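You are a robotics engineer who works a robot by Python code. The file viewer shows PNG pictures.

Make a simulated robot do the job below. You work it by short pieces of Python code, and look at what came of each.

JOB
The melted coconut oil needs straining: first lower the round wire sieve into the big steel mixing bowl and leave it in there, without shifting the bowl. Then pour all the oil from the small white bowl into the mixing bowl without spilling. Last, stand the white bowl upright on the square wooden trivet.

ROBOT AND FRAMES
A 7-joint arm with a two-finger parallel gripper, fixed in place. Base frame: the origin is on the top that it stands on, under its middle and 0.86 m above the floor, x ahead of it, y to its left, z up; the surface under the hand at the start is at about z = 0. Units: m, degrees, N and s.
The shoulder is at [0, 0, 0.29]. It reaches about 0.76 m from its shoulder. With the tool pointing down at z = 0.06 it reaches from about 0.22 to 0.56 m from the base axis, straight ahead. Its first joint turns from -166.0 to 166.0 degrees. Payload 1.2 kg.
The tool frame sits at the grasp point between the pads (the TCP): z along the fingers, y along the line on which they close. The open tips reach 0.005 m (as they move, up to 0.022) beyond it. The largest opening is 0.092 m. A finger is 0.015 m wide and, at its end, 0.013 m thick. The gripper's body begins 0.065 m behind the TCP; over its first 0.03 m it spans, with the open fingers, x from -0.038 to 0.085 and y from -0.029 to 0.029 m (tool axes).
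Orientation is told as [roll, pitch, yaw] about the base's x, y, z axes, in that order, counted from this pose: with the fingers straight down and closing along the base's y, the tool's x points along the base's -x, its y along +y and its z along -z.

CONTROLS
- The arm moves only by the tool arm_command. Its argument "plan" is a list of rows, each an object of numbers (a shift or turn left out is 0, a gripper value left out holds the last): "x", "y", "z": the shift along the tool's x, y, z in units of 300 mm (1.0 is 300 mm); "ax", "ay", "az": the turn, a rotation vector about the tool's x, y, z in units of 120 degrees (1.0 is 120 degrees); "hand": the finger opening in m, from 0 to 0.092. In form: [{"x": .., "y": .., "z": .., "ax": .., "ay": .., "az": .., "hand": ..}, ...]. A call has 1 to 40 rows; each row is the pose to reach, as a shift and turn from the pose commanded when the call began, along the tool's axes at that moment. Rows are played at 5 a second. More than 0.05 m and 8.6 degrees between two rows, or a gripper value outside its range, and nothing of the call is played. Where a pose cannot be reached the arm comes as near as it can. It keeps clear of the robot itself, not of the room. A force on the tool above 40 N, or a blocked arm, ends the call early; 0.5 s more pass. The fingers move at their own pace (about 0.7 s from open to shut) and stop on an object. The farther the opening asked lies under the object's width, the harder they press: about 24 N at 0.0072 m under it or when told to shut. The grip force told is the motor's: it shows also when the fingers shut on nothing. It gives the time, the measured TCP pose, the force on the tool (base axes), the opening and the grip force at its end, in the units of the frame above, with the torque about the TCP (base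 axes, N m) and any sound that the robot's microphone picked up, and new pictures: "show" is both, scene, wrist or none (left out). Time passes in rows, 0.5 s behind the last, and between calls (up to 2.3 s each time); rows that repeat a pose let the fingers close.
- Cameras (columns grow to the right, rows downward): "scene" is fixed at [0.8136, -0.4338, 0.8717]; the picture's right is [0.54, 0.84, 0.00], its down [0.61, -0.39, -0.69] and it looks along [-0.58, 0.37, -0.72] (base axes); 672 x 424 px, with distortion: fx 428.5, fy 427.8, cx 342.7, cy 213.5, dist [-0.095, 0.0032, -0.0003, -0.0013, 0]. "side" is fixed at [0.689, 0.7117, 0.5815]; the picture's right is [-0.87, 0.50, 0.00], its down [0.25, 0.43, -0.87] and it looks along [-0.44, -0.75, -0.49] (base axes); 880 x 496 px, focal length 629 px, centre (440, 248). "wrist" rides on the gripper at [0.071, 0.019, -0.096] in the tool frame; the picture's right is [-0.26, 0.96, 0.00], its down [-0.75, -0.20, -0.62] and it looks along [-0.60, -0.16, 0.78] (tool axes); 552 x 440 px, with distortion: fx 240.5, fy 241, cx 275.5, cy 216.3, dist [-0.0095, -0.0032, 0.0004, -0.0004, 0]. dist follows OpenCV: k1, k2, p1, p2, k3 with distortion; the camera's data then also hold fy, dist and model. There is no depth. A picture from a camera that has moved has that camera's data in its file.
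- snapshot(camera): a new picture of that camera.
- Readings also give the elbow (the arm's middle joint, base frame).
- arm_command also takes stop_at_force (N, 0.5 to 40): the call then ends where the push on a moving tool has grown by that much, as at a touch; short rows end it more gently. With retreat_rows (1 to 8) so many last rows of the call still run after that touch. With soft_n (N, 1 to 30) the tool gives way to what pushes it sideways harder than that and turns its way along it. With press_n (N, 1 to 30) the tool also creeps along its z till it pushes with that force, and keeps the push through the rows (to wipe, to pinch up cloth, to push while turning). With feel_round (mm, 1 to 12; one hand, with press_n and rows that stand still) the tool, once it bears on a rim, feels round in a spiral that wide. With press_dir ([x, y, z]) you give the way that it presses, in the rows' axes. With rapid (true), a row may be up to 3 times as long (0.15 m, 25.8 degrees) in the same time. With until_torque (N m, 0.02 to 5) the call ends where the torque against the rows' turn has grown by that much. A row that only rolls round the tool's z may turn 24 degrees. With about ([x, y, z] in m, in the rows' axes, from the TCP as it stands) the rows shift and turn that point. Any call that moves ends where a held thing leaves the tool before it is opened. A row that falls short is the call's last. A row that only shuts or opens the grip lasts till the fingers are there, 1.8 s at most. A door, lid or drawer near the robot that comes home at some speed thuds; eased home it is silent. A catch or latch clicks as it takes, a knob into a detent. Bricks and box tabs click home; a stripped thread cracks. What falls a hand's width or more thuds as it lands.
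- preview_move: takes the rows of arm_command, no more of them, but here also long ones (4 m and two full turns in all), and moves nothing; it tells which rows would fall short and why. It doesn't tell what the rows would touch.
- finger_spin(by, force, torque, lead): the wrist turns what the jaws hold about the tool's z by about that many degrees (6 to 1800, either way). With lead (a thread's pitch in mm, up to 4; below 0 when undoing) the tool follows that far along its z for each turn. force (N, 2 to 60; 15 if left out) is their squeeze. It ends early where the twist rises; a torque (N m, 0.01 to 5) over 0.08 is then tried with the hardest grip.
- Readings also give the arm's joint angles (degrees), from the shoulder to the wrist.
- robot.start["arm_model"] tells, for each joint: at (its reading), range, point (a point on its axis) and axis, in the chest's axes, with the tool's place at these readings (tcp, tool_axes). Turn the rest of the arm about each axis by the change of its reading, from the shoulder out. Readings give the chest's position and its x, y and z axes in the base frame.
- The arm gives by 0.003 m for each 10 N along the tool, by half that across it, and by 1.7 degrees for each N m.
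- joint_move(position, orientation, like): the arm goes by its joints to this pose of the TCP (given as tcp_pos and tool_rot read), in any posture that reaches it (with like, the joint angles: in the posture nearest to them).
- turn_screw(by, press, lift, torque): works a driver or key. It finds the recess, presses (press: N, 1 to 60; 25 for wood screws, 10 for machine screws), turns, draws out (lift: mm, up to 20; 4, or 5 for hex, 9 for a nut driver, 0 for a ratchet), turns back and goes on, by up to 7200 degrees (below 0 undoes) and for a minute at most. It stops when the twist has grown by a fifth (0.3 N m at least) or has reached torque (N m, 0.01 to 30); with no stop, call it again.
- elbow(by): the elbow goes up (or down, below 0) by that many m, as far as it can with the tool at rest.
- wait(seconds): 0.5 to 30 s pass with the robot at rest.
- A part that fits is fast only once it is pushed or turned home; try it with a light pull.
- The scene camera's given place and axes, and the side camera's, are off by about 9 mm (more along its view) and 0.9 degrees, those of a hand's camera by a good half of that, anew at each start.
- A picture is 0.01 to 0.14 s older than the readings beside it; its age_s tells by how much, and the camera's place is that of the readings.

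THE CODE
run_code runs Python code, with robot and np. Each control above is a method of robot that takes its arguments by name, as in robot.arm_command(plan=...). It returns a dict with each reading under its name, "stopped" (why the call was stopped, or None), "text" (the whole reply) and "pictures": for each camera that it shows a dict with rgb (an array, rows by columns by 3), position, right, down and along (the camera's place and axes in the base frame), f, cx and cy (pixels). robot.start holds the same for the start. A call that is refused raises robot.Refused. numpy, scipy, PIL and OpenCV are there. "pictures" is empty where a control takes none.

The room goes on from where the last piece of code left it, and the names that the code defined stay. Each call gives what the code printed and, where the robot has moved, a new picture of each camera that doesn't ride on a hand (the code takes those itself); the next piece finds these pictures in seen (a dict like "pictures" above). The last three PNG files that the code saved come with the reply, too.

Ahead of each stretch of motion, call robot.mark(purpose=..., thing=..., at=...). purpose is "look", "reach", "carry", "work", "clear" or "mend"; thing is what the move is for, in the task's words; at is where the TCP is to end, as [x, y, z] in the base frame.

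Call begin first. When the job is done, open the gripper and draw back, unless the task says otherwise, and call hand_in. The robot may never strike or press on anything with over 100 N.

Request:
begin()

```text
The code runs in /workdir/runs/start0.
clock: 0.0
tcp_pos: [0.2632, 0.2356, 0.3986]
tool_rot: [-0.1, 0.0, 0.0]
contact_force: [-0.7, 0.0, -0.8]
moment: [-0.01, -0.01, -0.02]
gripper_width: 0.092
finger_force: 0.0
joint angles: [-41.4, 10.5, -0.7, 80.6, -6.3, 88.9, 47.1]
elbow: [0.06, 0.0553, 0.5706]
chest position: [0.0004, -0.0001, 0.2901]
chest axes: [[1.0, 0.0, 0.0], [0.0, 1.0, 0.0], [0.0, 0.0, 1.0]]
at 0 s; pictures: scene, side
```

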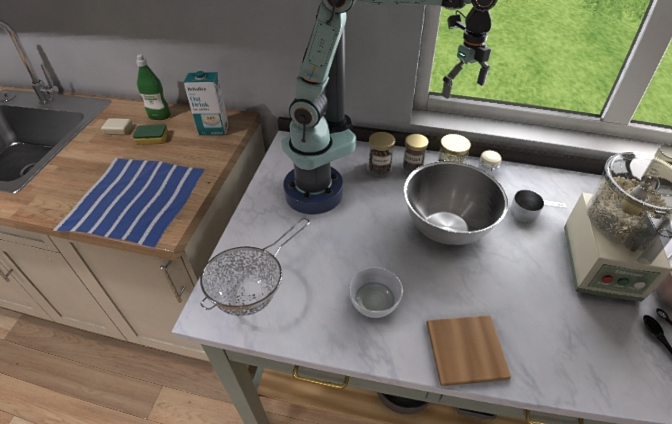

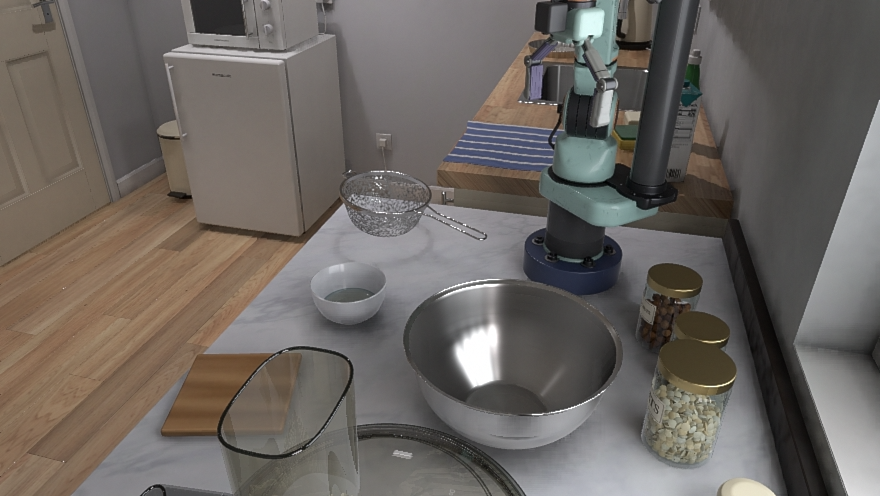

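```python
import cv2, json
from PIL import Image
print(robot.start.keys())
print(robot.start['text'])
print(robot.start['arm_model'])
S={}
for c in ['scene','side','wrist']:
    r=robot.snapshot(camera=c)
    p=r['pictures'][c]
    S[c]=p
    print(c,{k:v for k,v in p.items() if k!='rgb'})
def save(name,img,box=None,k=1):
    im=Image.fromarray(img)
    if box: im=im.crop(box)
    im=im.resize((int(im.width*k),int(im.height*k)),Image.LANCZOS)
    im.save(name)
save('a.png',S['scene']['rgb'],None,2.5)
save('b.png',S['side']['rgb'],None,2)
save('c.png',S['wrist']['rgb'],None,2)
```

```text
dict_keys(['stopped', 'text', 'clock', 'tcp_pos', 'tool_rot', 'contact_force', 'moment', 'gripper_width', 'finger_force', 'joint angles', 'elbow', 'chest position', 'chest axes', 'pictures', 'arm_model'])
clock: 0.0
tcp_pos: [0.2632, 0.2356, 0.3986]
tool_rot: [-0.1, 0.0, 0.0]
contact_force: [-0.7, 0.0, -0.8]
moment: [-0.01, -0.01, -0.02]
gripper_width: 0.092
finger_force: 0.0
joint angles: [-41.4, 10.5, -0.7, 80.6, -6.3, 88.9, 47.1]
elbow: [0.06, 0.0553, 0.5706]
chest position: [0.0004, -0.0001, 0.2901]
chest axes: [[1.0, 0.0, 0.0], [0.0, 1.0, 0.0], [0.0, 0.0, 1.0]]
{'at': [-41.45, 10.55, -0.66, 80.56, -6.27, 88.89, 47.07], 'range': [[-164.0, 164.0], [-84.0, 118.0], [-147.0, 147.0], [2.0, 147.0], [-84.0, 84.0], [-115.0, 115.0], [-172.0, 172.0]], 'point': [[0.0, 0.0, -0.1], [0.0, 0.0, 0.0], [0.0119, 0.0105, 0.0856], [0.0621, 0.0544, 0.2796], [0.226, 0.1959, 0.3055], [0.2628, 0.2354, 0.3044], [0.2628, 0.2354, 0.2344]], 'axis': [[0.0, 0.0, -1.0], [-0.6619, 0.7496, 0.0], [0.1372, 0.1212, 0.9831], [-0.6533, 0.7571, -0.0021], [-0.0132, -0.0142, -0.9998], [-0.7321, 0.6812, 0.0], [-0.0001, -0.0001, -1.0]], 'slides': [False, False, False, False, False, False, False], 'tcp': [0.2628, 0.2354, 0.1084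], 'tool_axes': [[-1.0, 0.0001, 0.0001], [0.0001, 1.0, -0.0001], [-0.0001, -0.0001, -1.0]]}
scene {'position': array([ 0.8136, -0.4338,  0.8717]), 'right': array([0.5361, 0.8441, 0.    ]), 'down': array([ 0.6119, -0.3886, -0.6889]), 'along': array([-0.5815,  0.3693, -0.7249]), 'f': 428.5, 'cx': 342.7, 'cy': 213.5, 'fy': 427.8, 'dist': array([-0.095 ,  0.0032, -0.0003, -0.0013,  0.    ]), 'model': 'radial', 'age_s': 0.051}
side {'position': array([0.689 , 0.7117, 0.5815]), 'right': array([-0.8656,  0.5008,  0.    ]), 'down': array([ 0.2474,  0.4276, -0.8694]), 'along': array([-0.4354, -0.7525, -0.494 ]), 'f': 628.9, 'cx': 440.0, 'cy': 248.0, 'age_s': 0.036}
wrist {'position': array([0.1909, 0.2559, 0.4956]), 'right': array([2.618e-01, 9.651e-01, 7.000e-04]), 'down': array([ 0.7526, -0.2045,  0.626 ]), 'along': array([ 0.6043, -0.1633, -0.7798]), 'f': 240.5, 'cx': 275.5, 'cy': 216.3, 'fy': 241.0, 'dist': array([-0.0095, -0.0032,  0.0004, -0.0004,  0.    ]), 'model': 'radial', 'age_s': 0.047}
at 0 s; pictures: a.png, b.png, c.png
```

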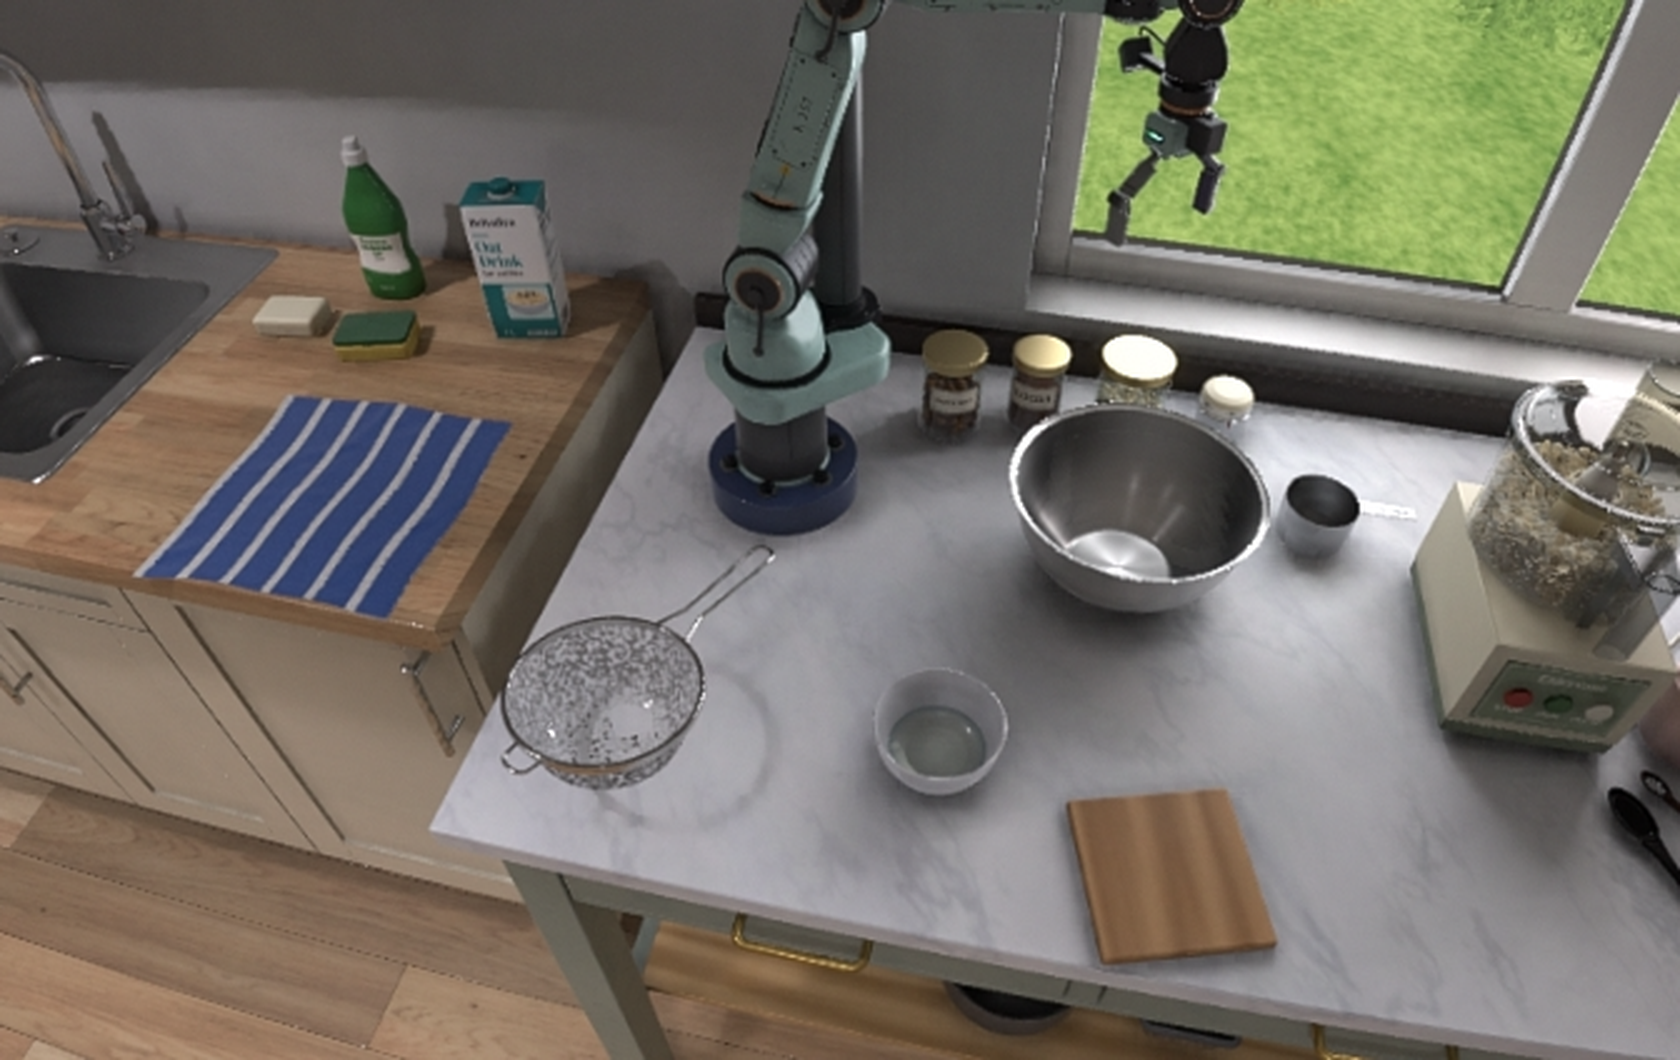

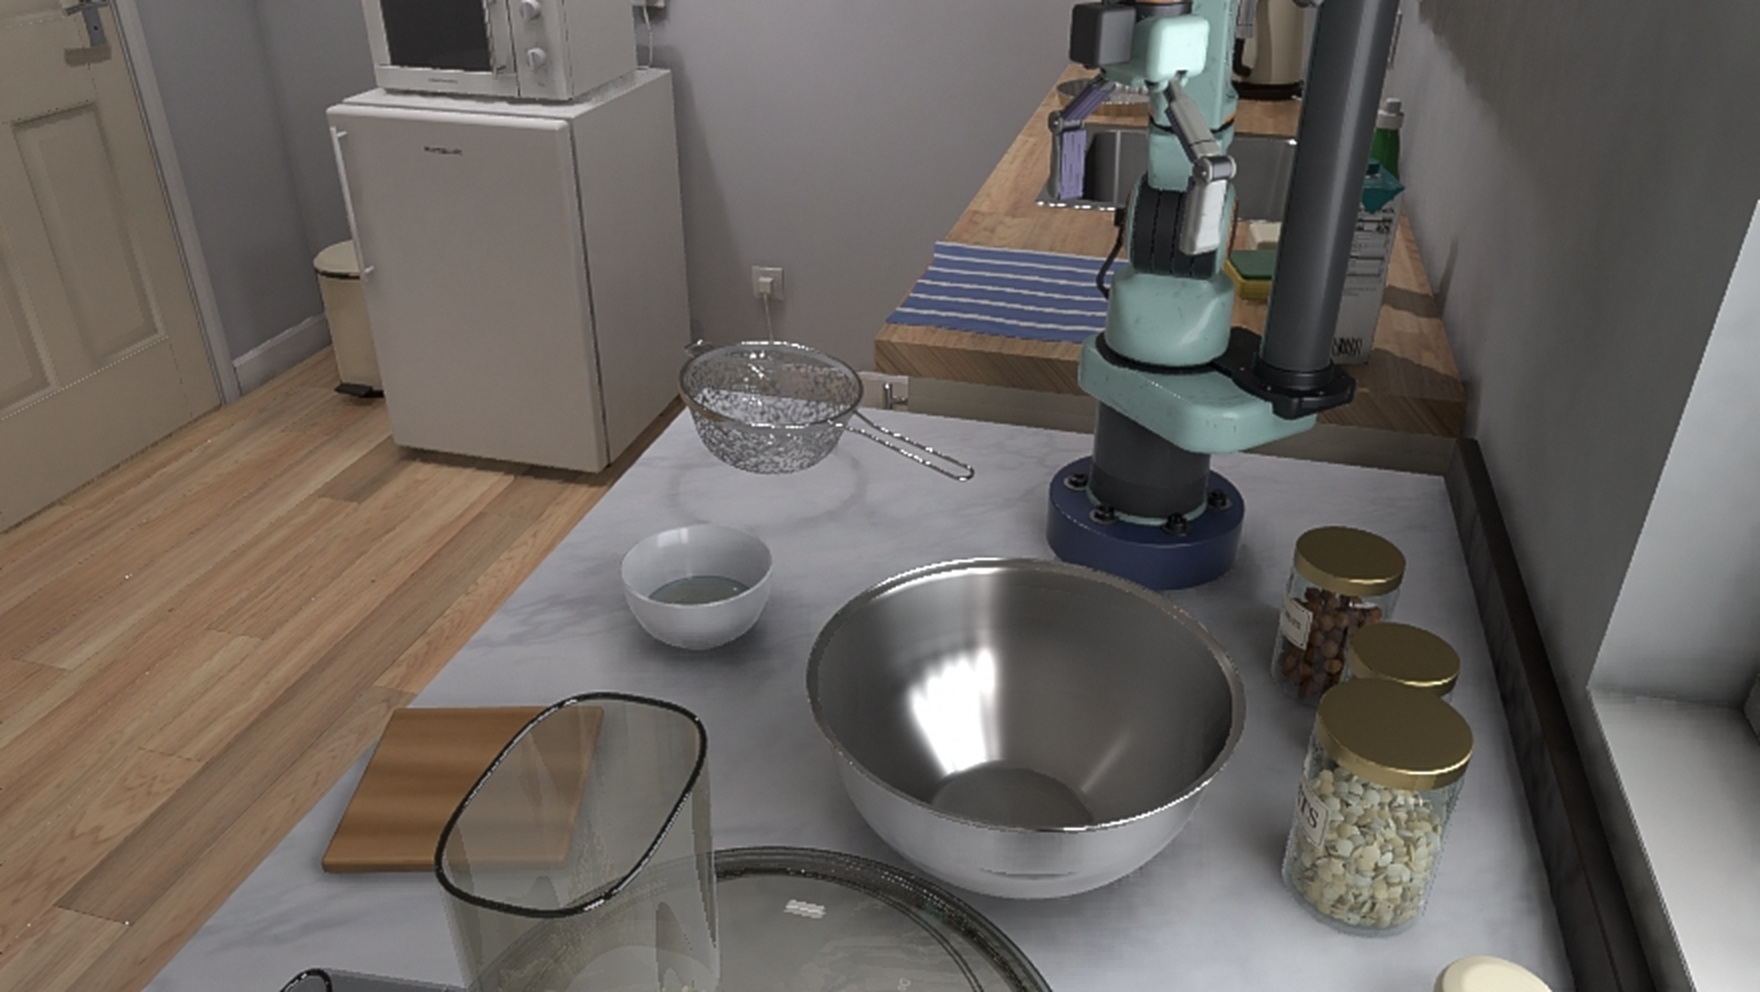

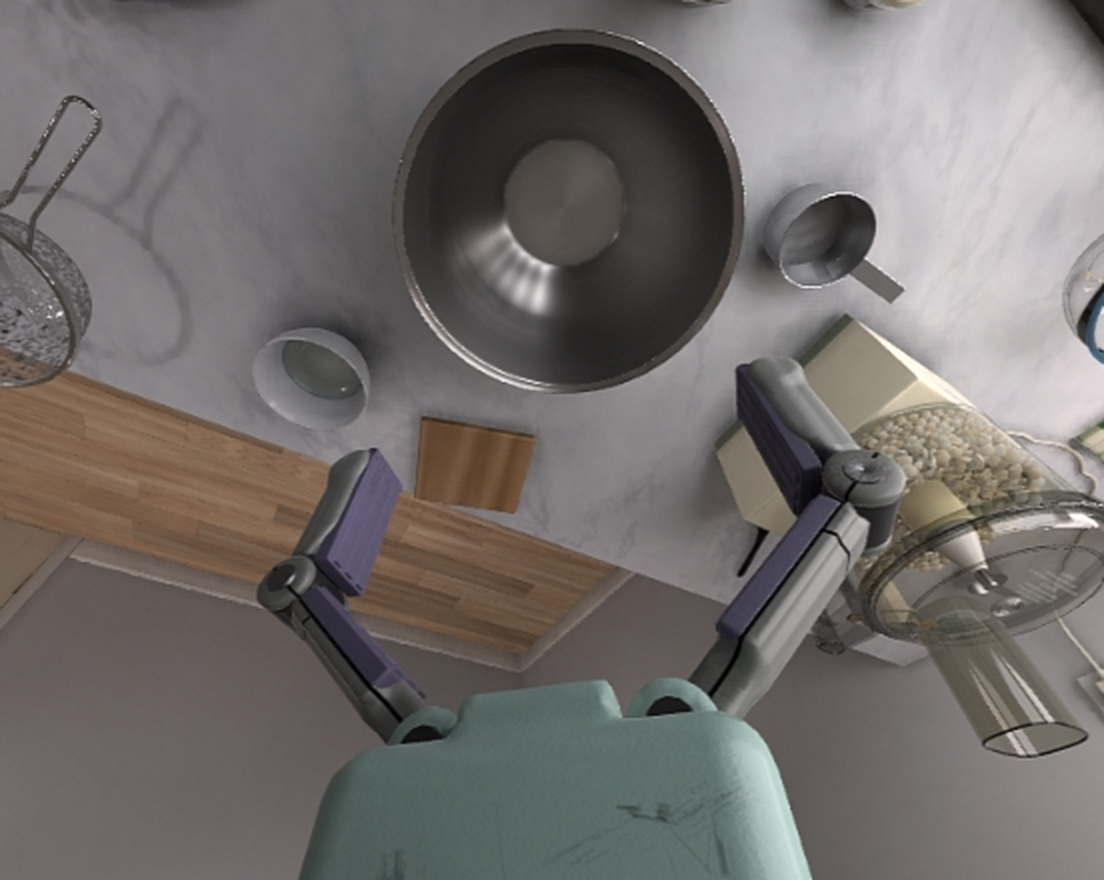

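```python
def K(p): return np.array([[p['f'],0,p['cx']],[0,p.get('fy',p['f']),p['cy']],[0,0,1.]])
def D(p): return np.array(p.get('dist',np.zeros(5)),float)
def RC(p): return np.array([p['right'],p['down'],p['along']],float)
def proj(p,X):
    X=np.atleast_2d(np.array(X,float))
    Y=(X-p['position'])@RC(p).T
    x=Y[:,0]/Y[:,2];y=Y[:,1]/Y[:,2]
    k1,k2,p1,p2,k3=D(p)
    r2=x*x+y*y; g=1+k1*r2+k2*r2**2+k3*r2**3
    xd=x*g+2*p1*x*y+p2*(r2+2*x*x); yd=y*g+p1*(r2+2*y*y)+2*p2*x*y
    return np.stack([p['f']*xd+p['cx'],p.get('fy',p['f'])*yd+p['cy']],1)
def ray(p,uv):
    uv=np.atleast_2d(np.array(uv,float))
    n=cv2.undistortPointsIter(uv.reshape(-1,1,2),K(p),D(p),None,None,(cv2.TERM_CRITERIA_COUNT|cv2.TERM_CRITERIA_EPS,50,1e-9)).reshape(-1,2)
    d=np.c_[n,np.ones(len(n))]@RC(p)
    return d/np.linalg.norm(d,axis=1,keepdims=True)
def onz(p,uv,z):
    d=ray(p,uv); t=(z-p['position'][2])/d[:,2]
    return p['position']+d*t[:,None]
def tri(obs):
    A=np.zeros((3,3));b=np.zeros(3)
    for p,uv in obs:
        d=ray(p,uv)[0];M=np.eye(3)-np.outer(d,d);A+=M;b+=M@p['position']
    X=np.linalg.solve(A,b)
    return X,[np.round(proj(p,X)[0]-uv,1) for p,uv in obs]
from PIL import ImageDraw
def crop(name,img,box,k,grid=10,pts=None,curves=None):
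    im=Image.fromarray(img).crop(box)
    im=im.resize((int(im.width*k),int(im.height*k)),Image.BICUBIC)
    d=ImageDraw.Draw(im)
    if grid:
        for x in range((box[0]//grid+1)*grid,box[2],grid):
            X=(x-box[0]+0.5)*k
            d.line([(X,0),(X,8)],fill=(255,255,0)); d.text((X+2,8),str(x),fill=(255,255,0))
            for y in range((box[1]//grid+1)*grid,box[3],grid):
                Y=(y-box[1]+0.5)*k
                d.ellipse([X-1,Y-1,X+1,Y+1],fill=(255,255,0))
        for y in range((box[1]//grid+1)*grid,box[3],grid):
            Y=(y-box[1]+0.5)*k
            d.line([(0,Y),(8,Y)],fill=(255,255,0)); d.text((10,Y-5),str(y),fill=(255,255,0))
    if pts is not None:
        for u,v in pts:
            X=(u-box[0]+0.5)*k;Y=(v-box[1]+0.5)*k
            d.ellipse([X-2,Y-2,X+2,Y+2],fill=(255,0,0))
    if curves is not None:
        for cu in curves:
            d.line([((u-box[0]+0.5)*k,(v-box[1]+0.5)*k) for u,v in cu],fill=(0,255,0))
    im.save(name)
crop('a.png',S['scene']['rgb'],(190,205,325,325),9)
crop('b.png',S['side']['rgb'],(330,160,500,250),8)
crop('c.png',S['wrist']['rgb'],(0,35,110,205),7)
```

```text
at 0 s; pictures: a.png, b.png, c.png
```

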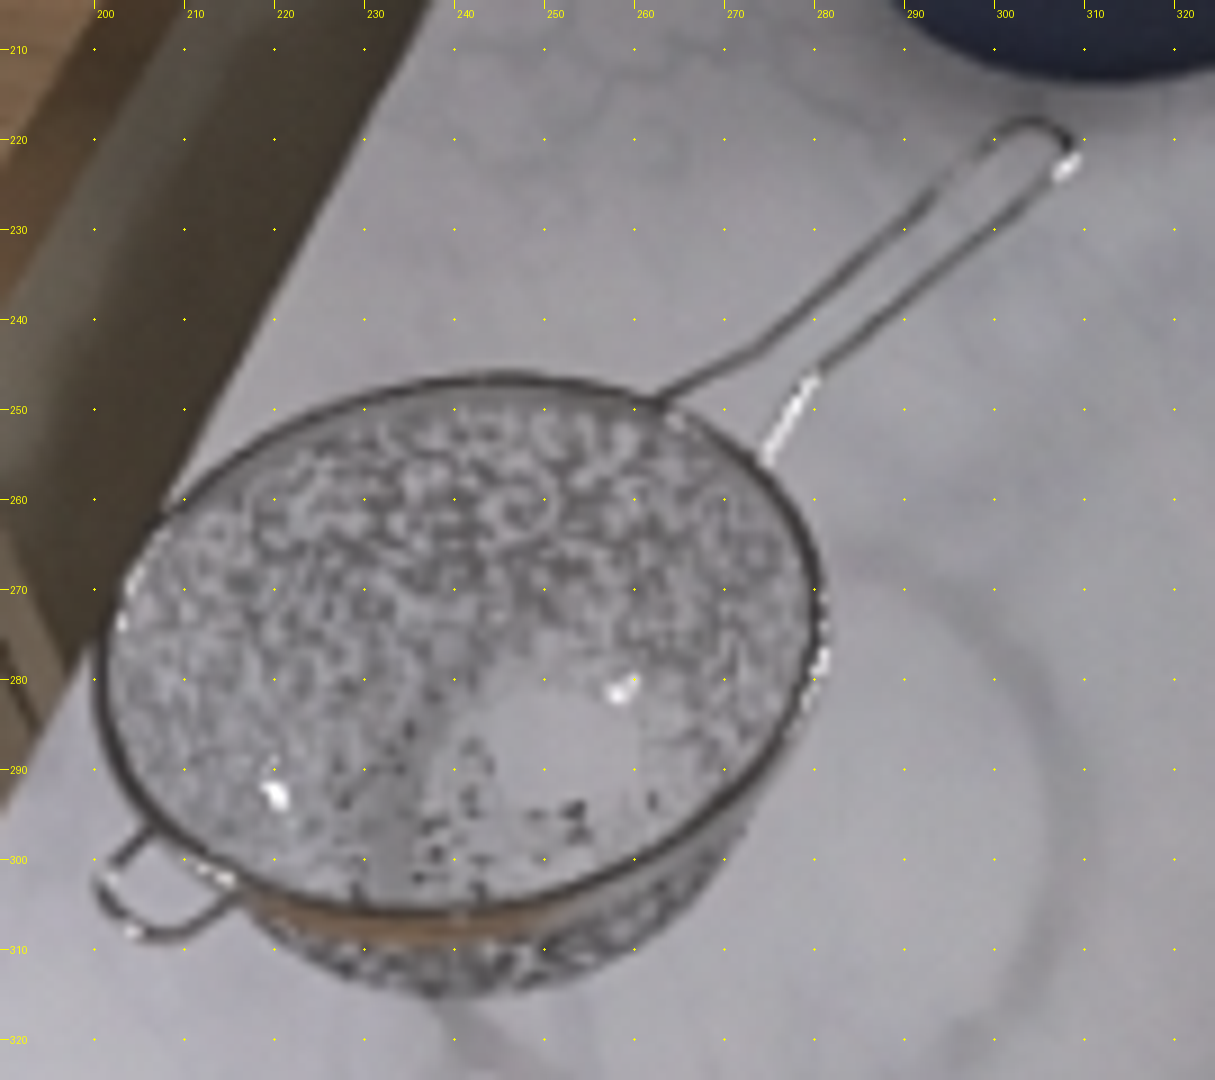

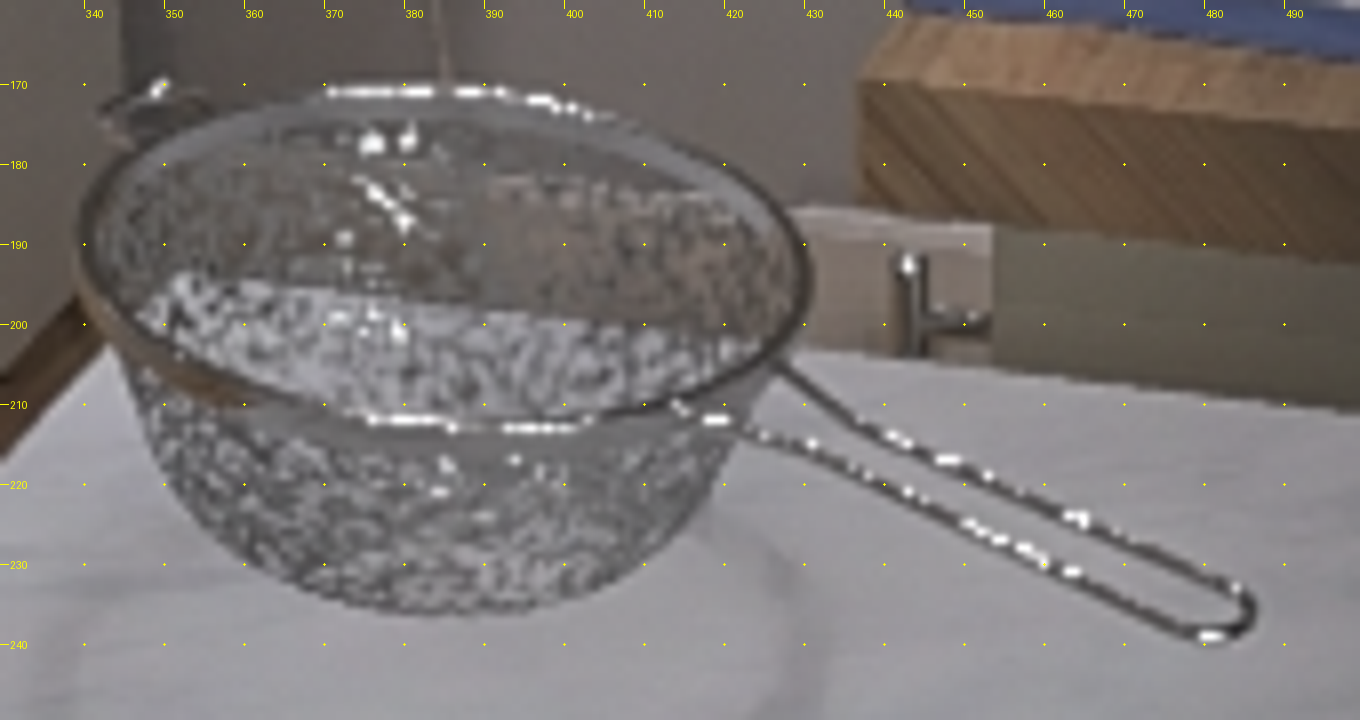

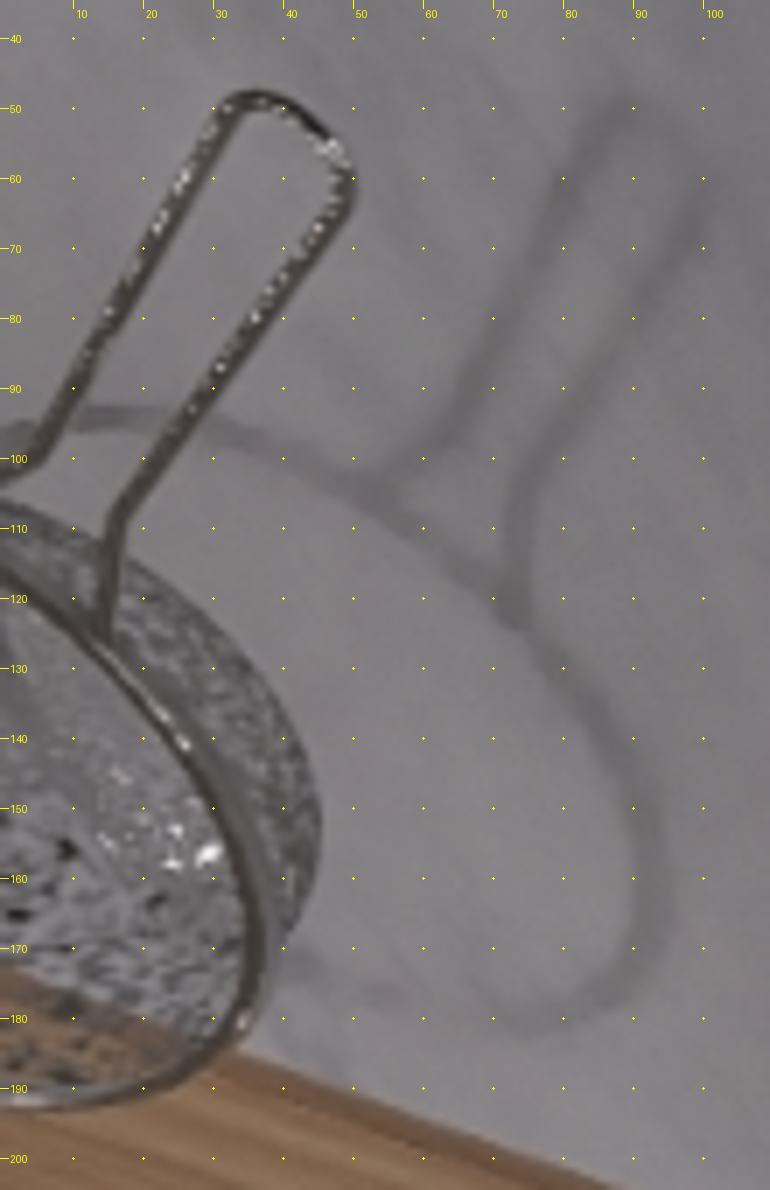

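```python
crop('a.png',S['scene']['rgb'],(335,255,525,395),7)
crop('b.png',S['side']['rgb'],(150,250,400,450),5.5)
crop('c.png',S['wrist']['rgb'],(115,150,285,270),8)
```

```text
at 0 s; pictures: a.png, b.png, c.png
```

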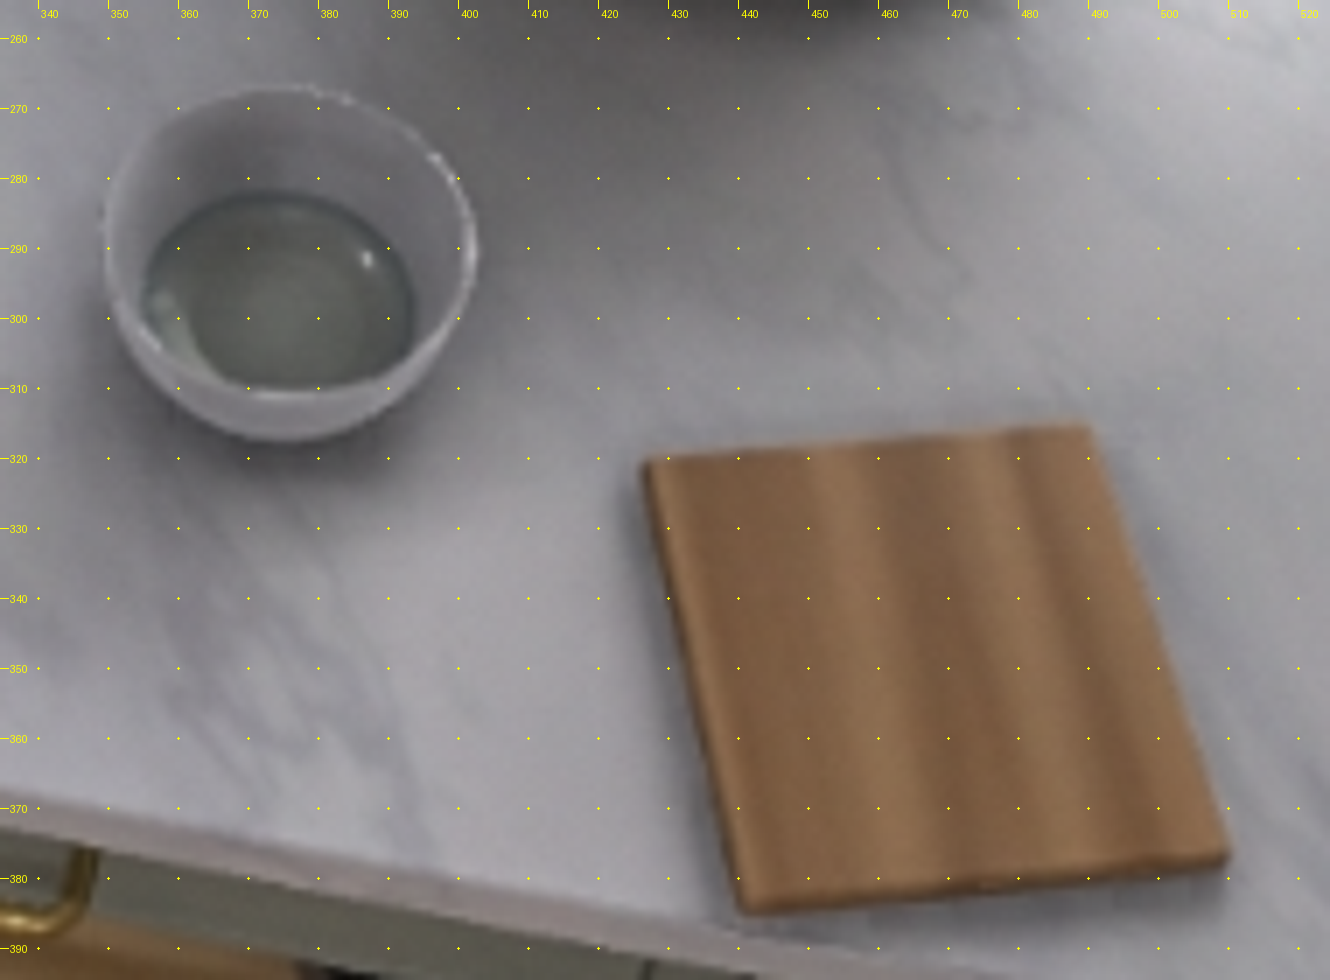

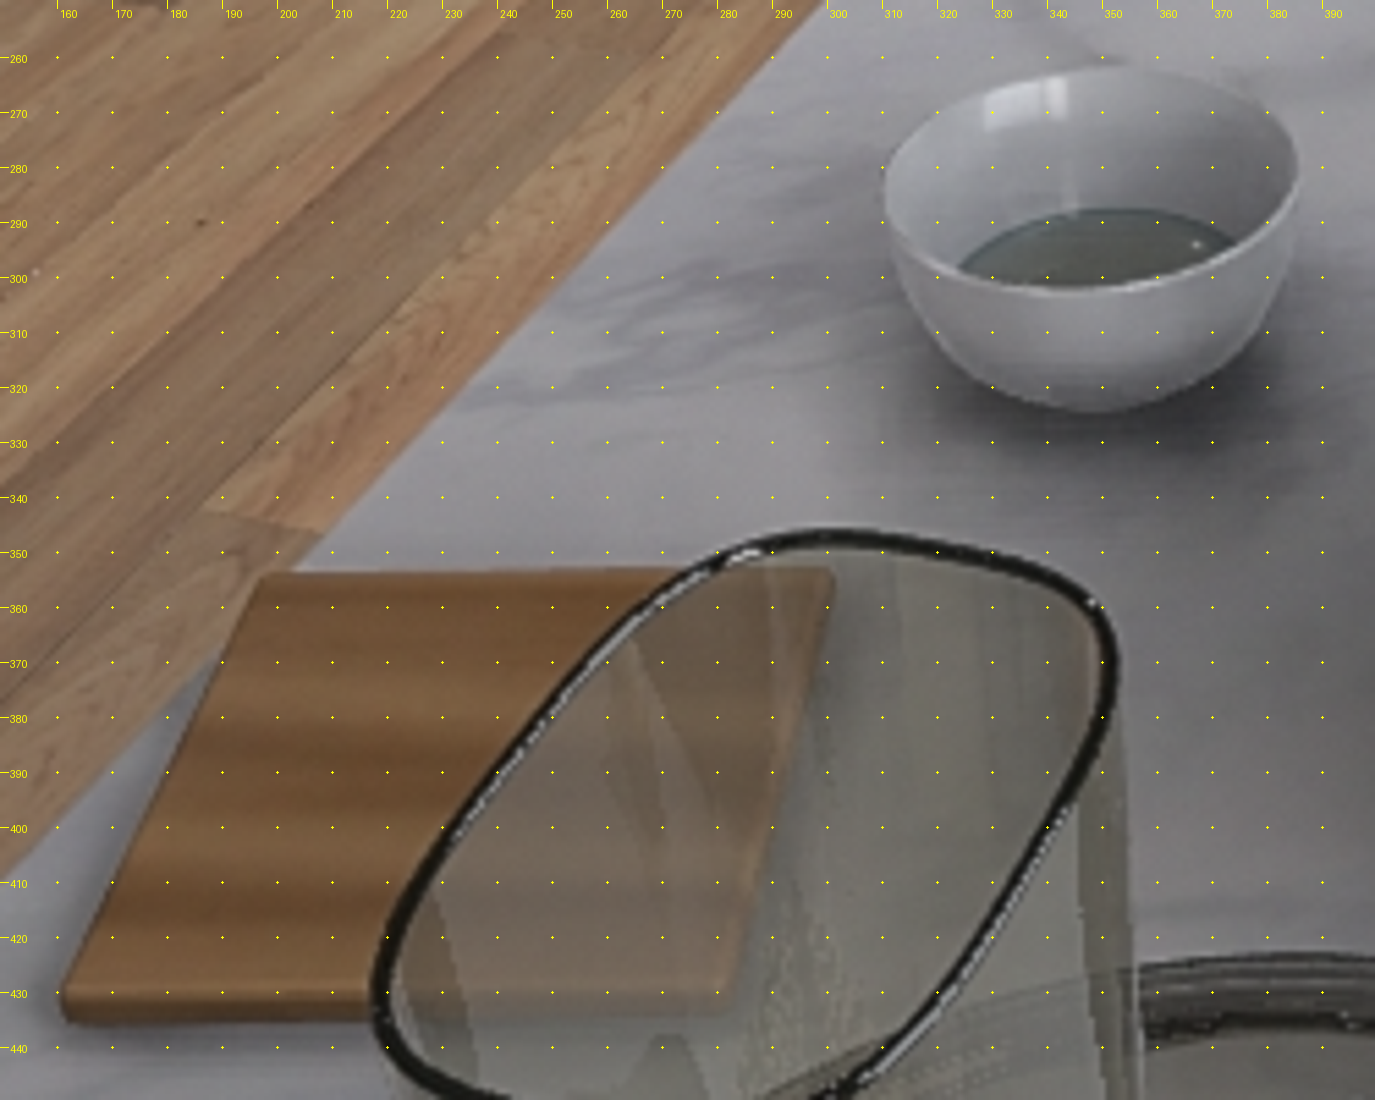

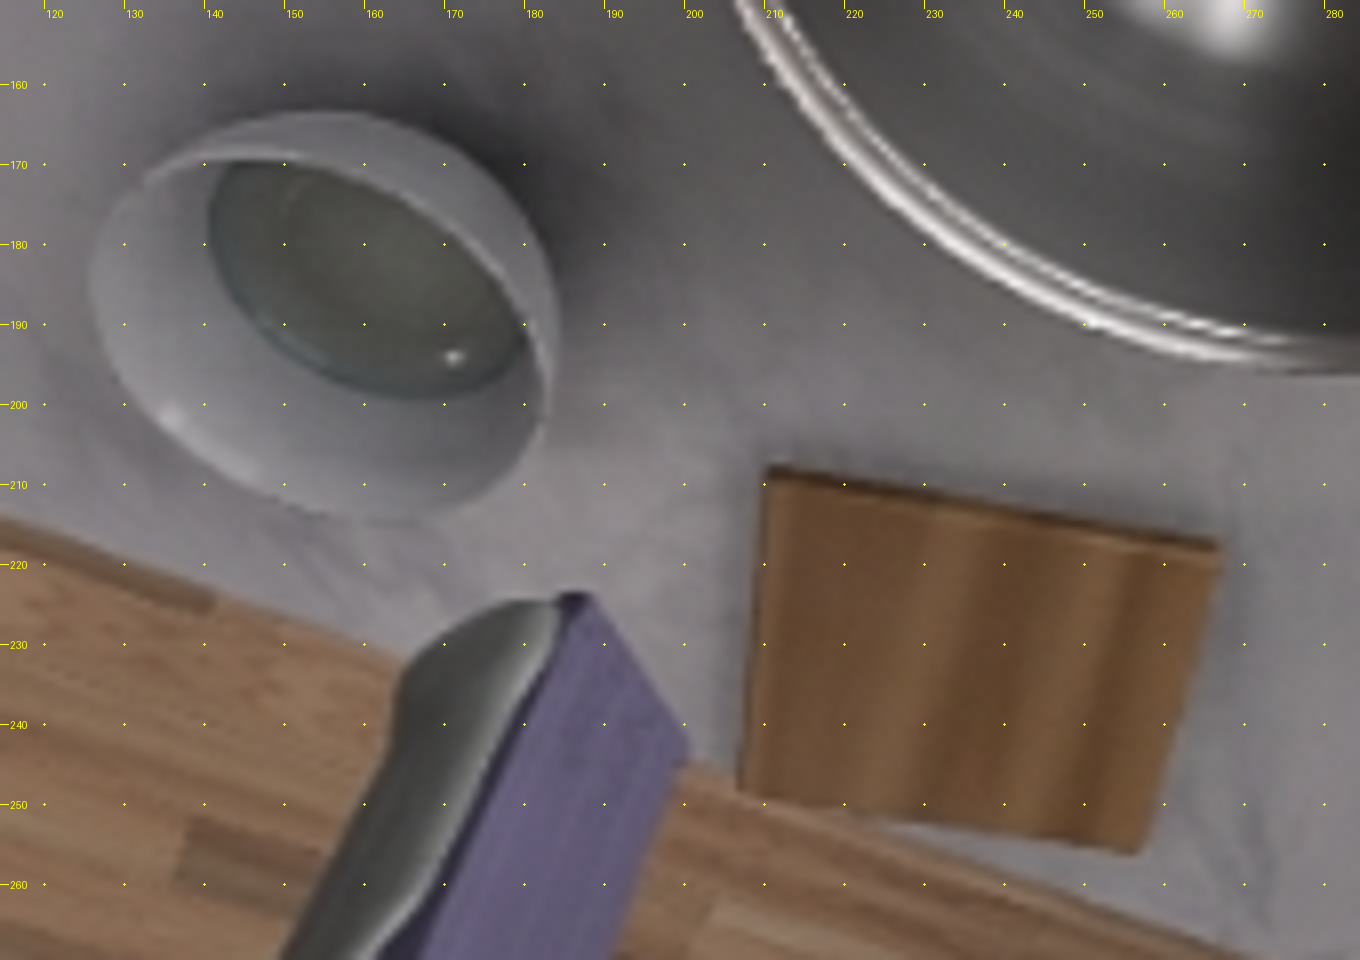

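```python
crop('a.png',S['scene']['rgb'],(390,125,580,255),7)
crop('b.png',S['side']['rgb'],(390,265,640,465),5.5)
crop('c.png',S['wrist']['rgb'],(185,0,465,210),5)
```

```text
at 0 s; pictures: a.png, b.png, c.png
```

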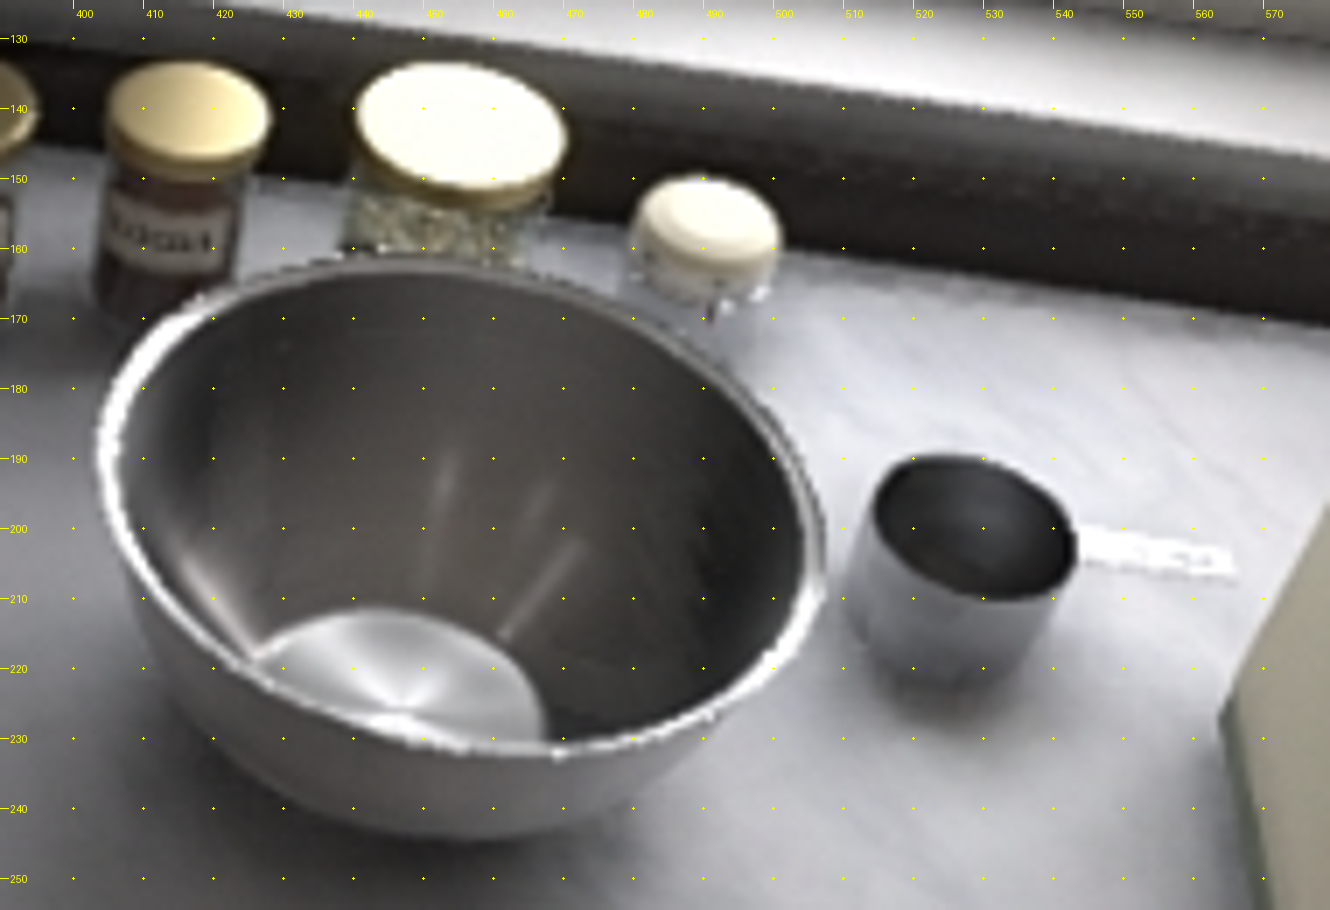

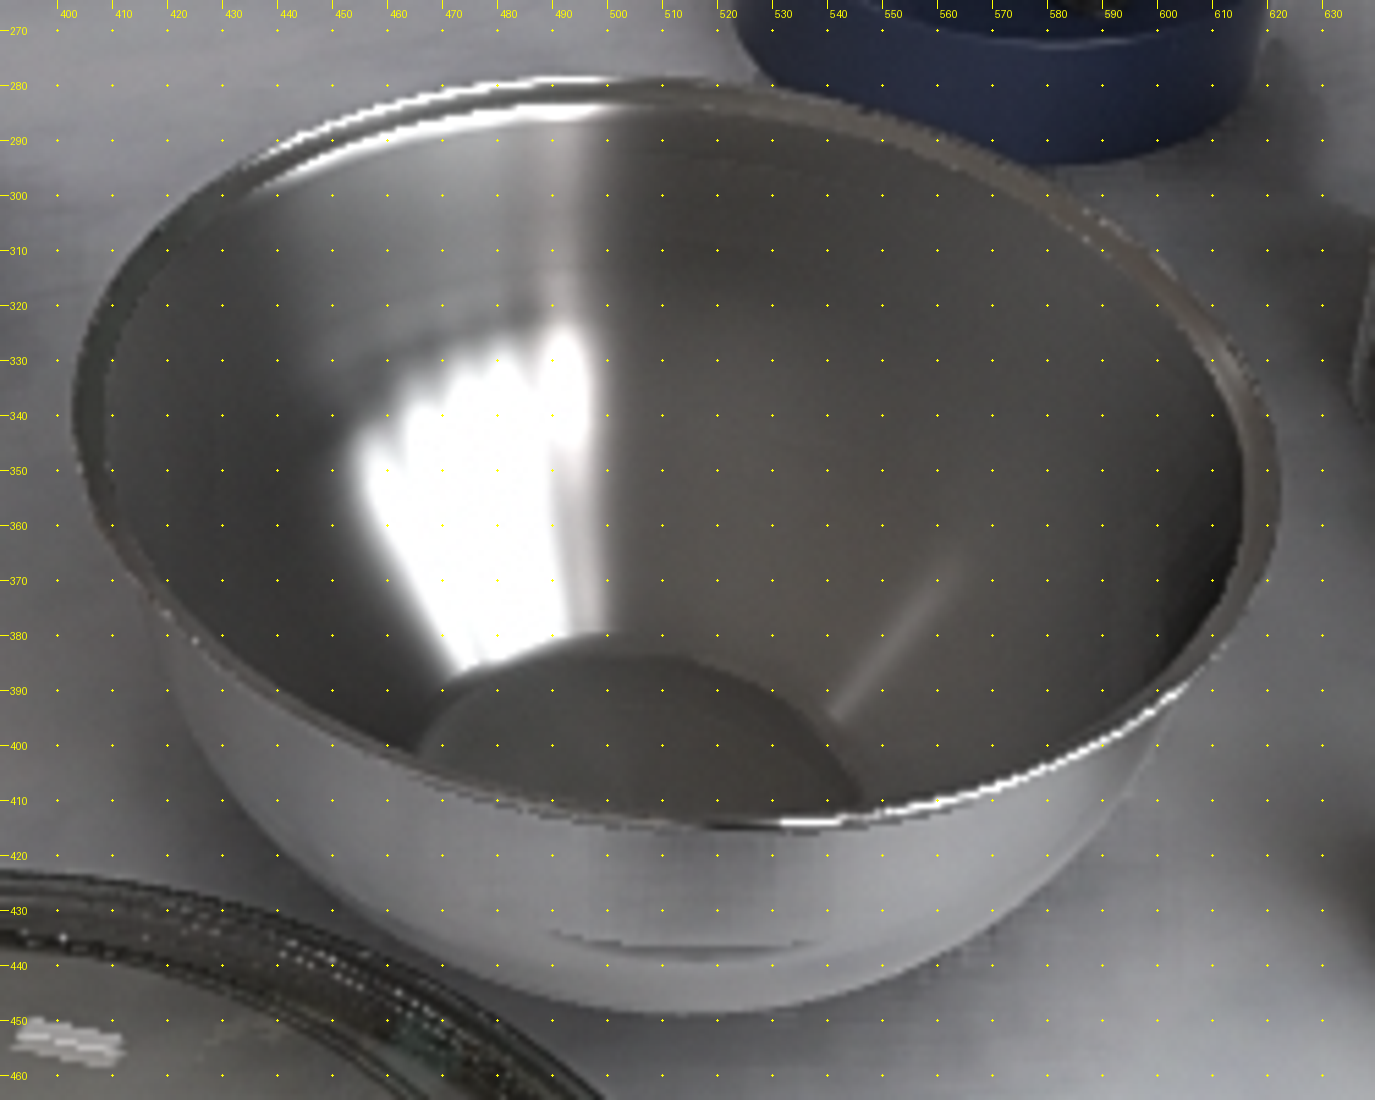

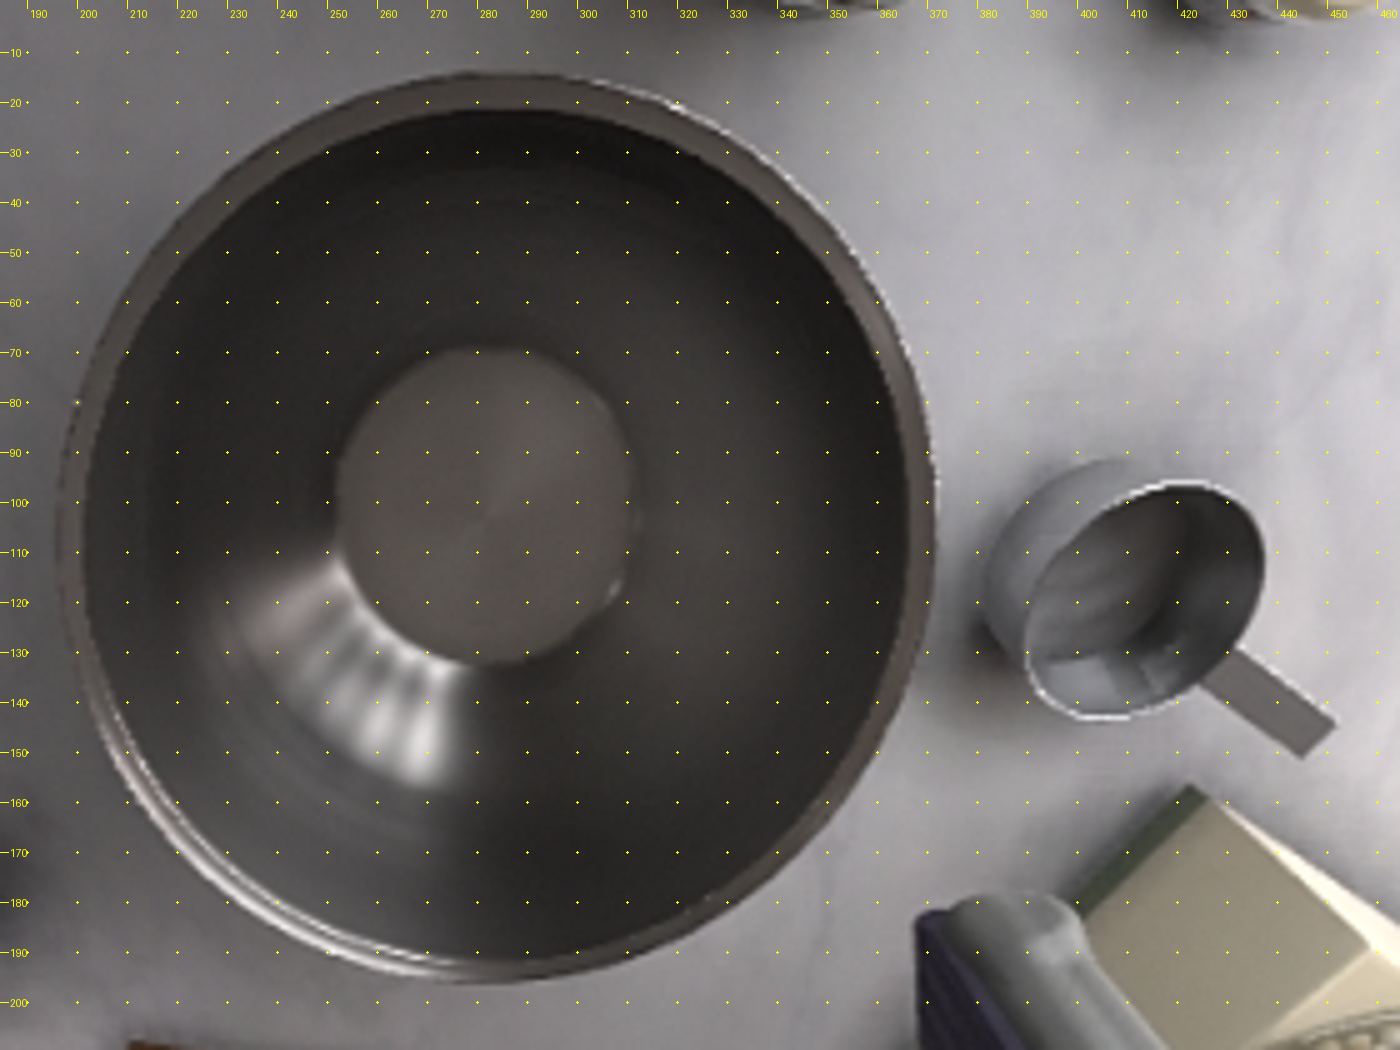

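```python
tcp=np.array(robot.start['tcp_pos'])
tips=[tcp+[0,s*0.046,-0.005] for s in (-1,1)]
crop('a.png',S['scene']['rgb'],(420,0,520,110),9,pts=proj(S['scene'],tips))
crop('b.png',S['side']['rgb'],(500,0,700,305),4.5,pts=proj(S['side'],tips))
crop('c.png',S['scene']['rgb'],(270,120,370,225),9)
```

```text
at 0 s; pictures: a.png, b.png, c.png
```

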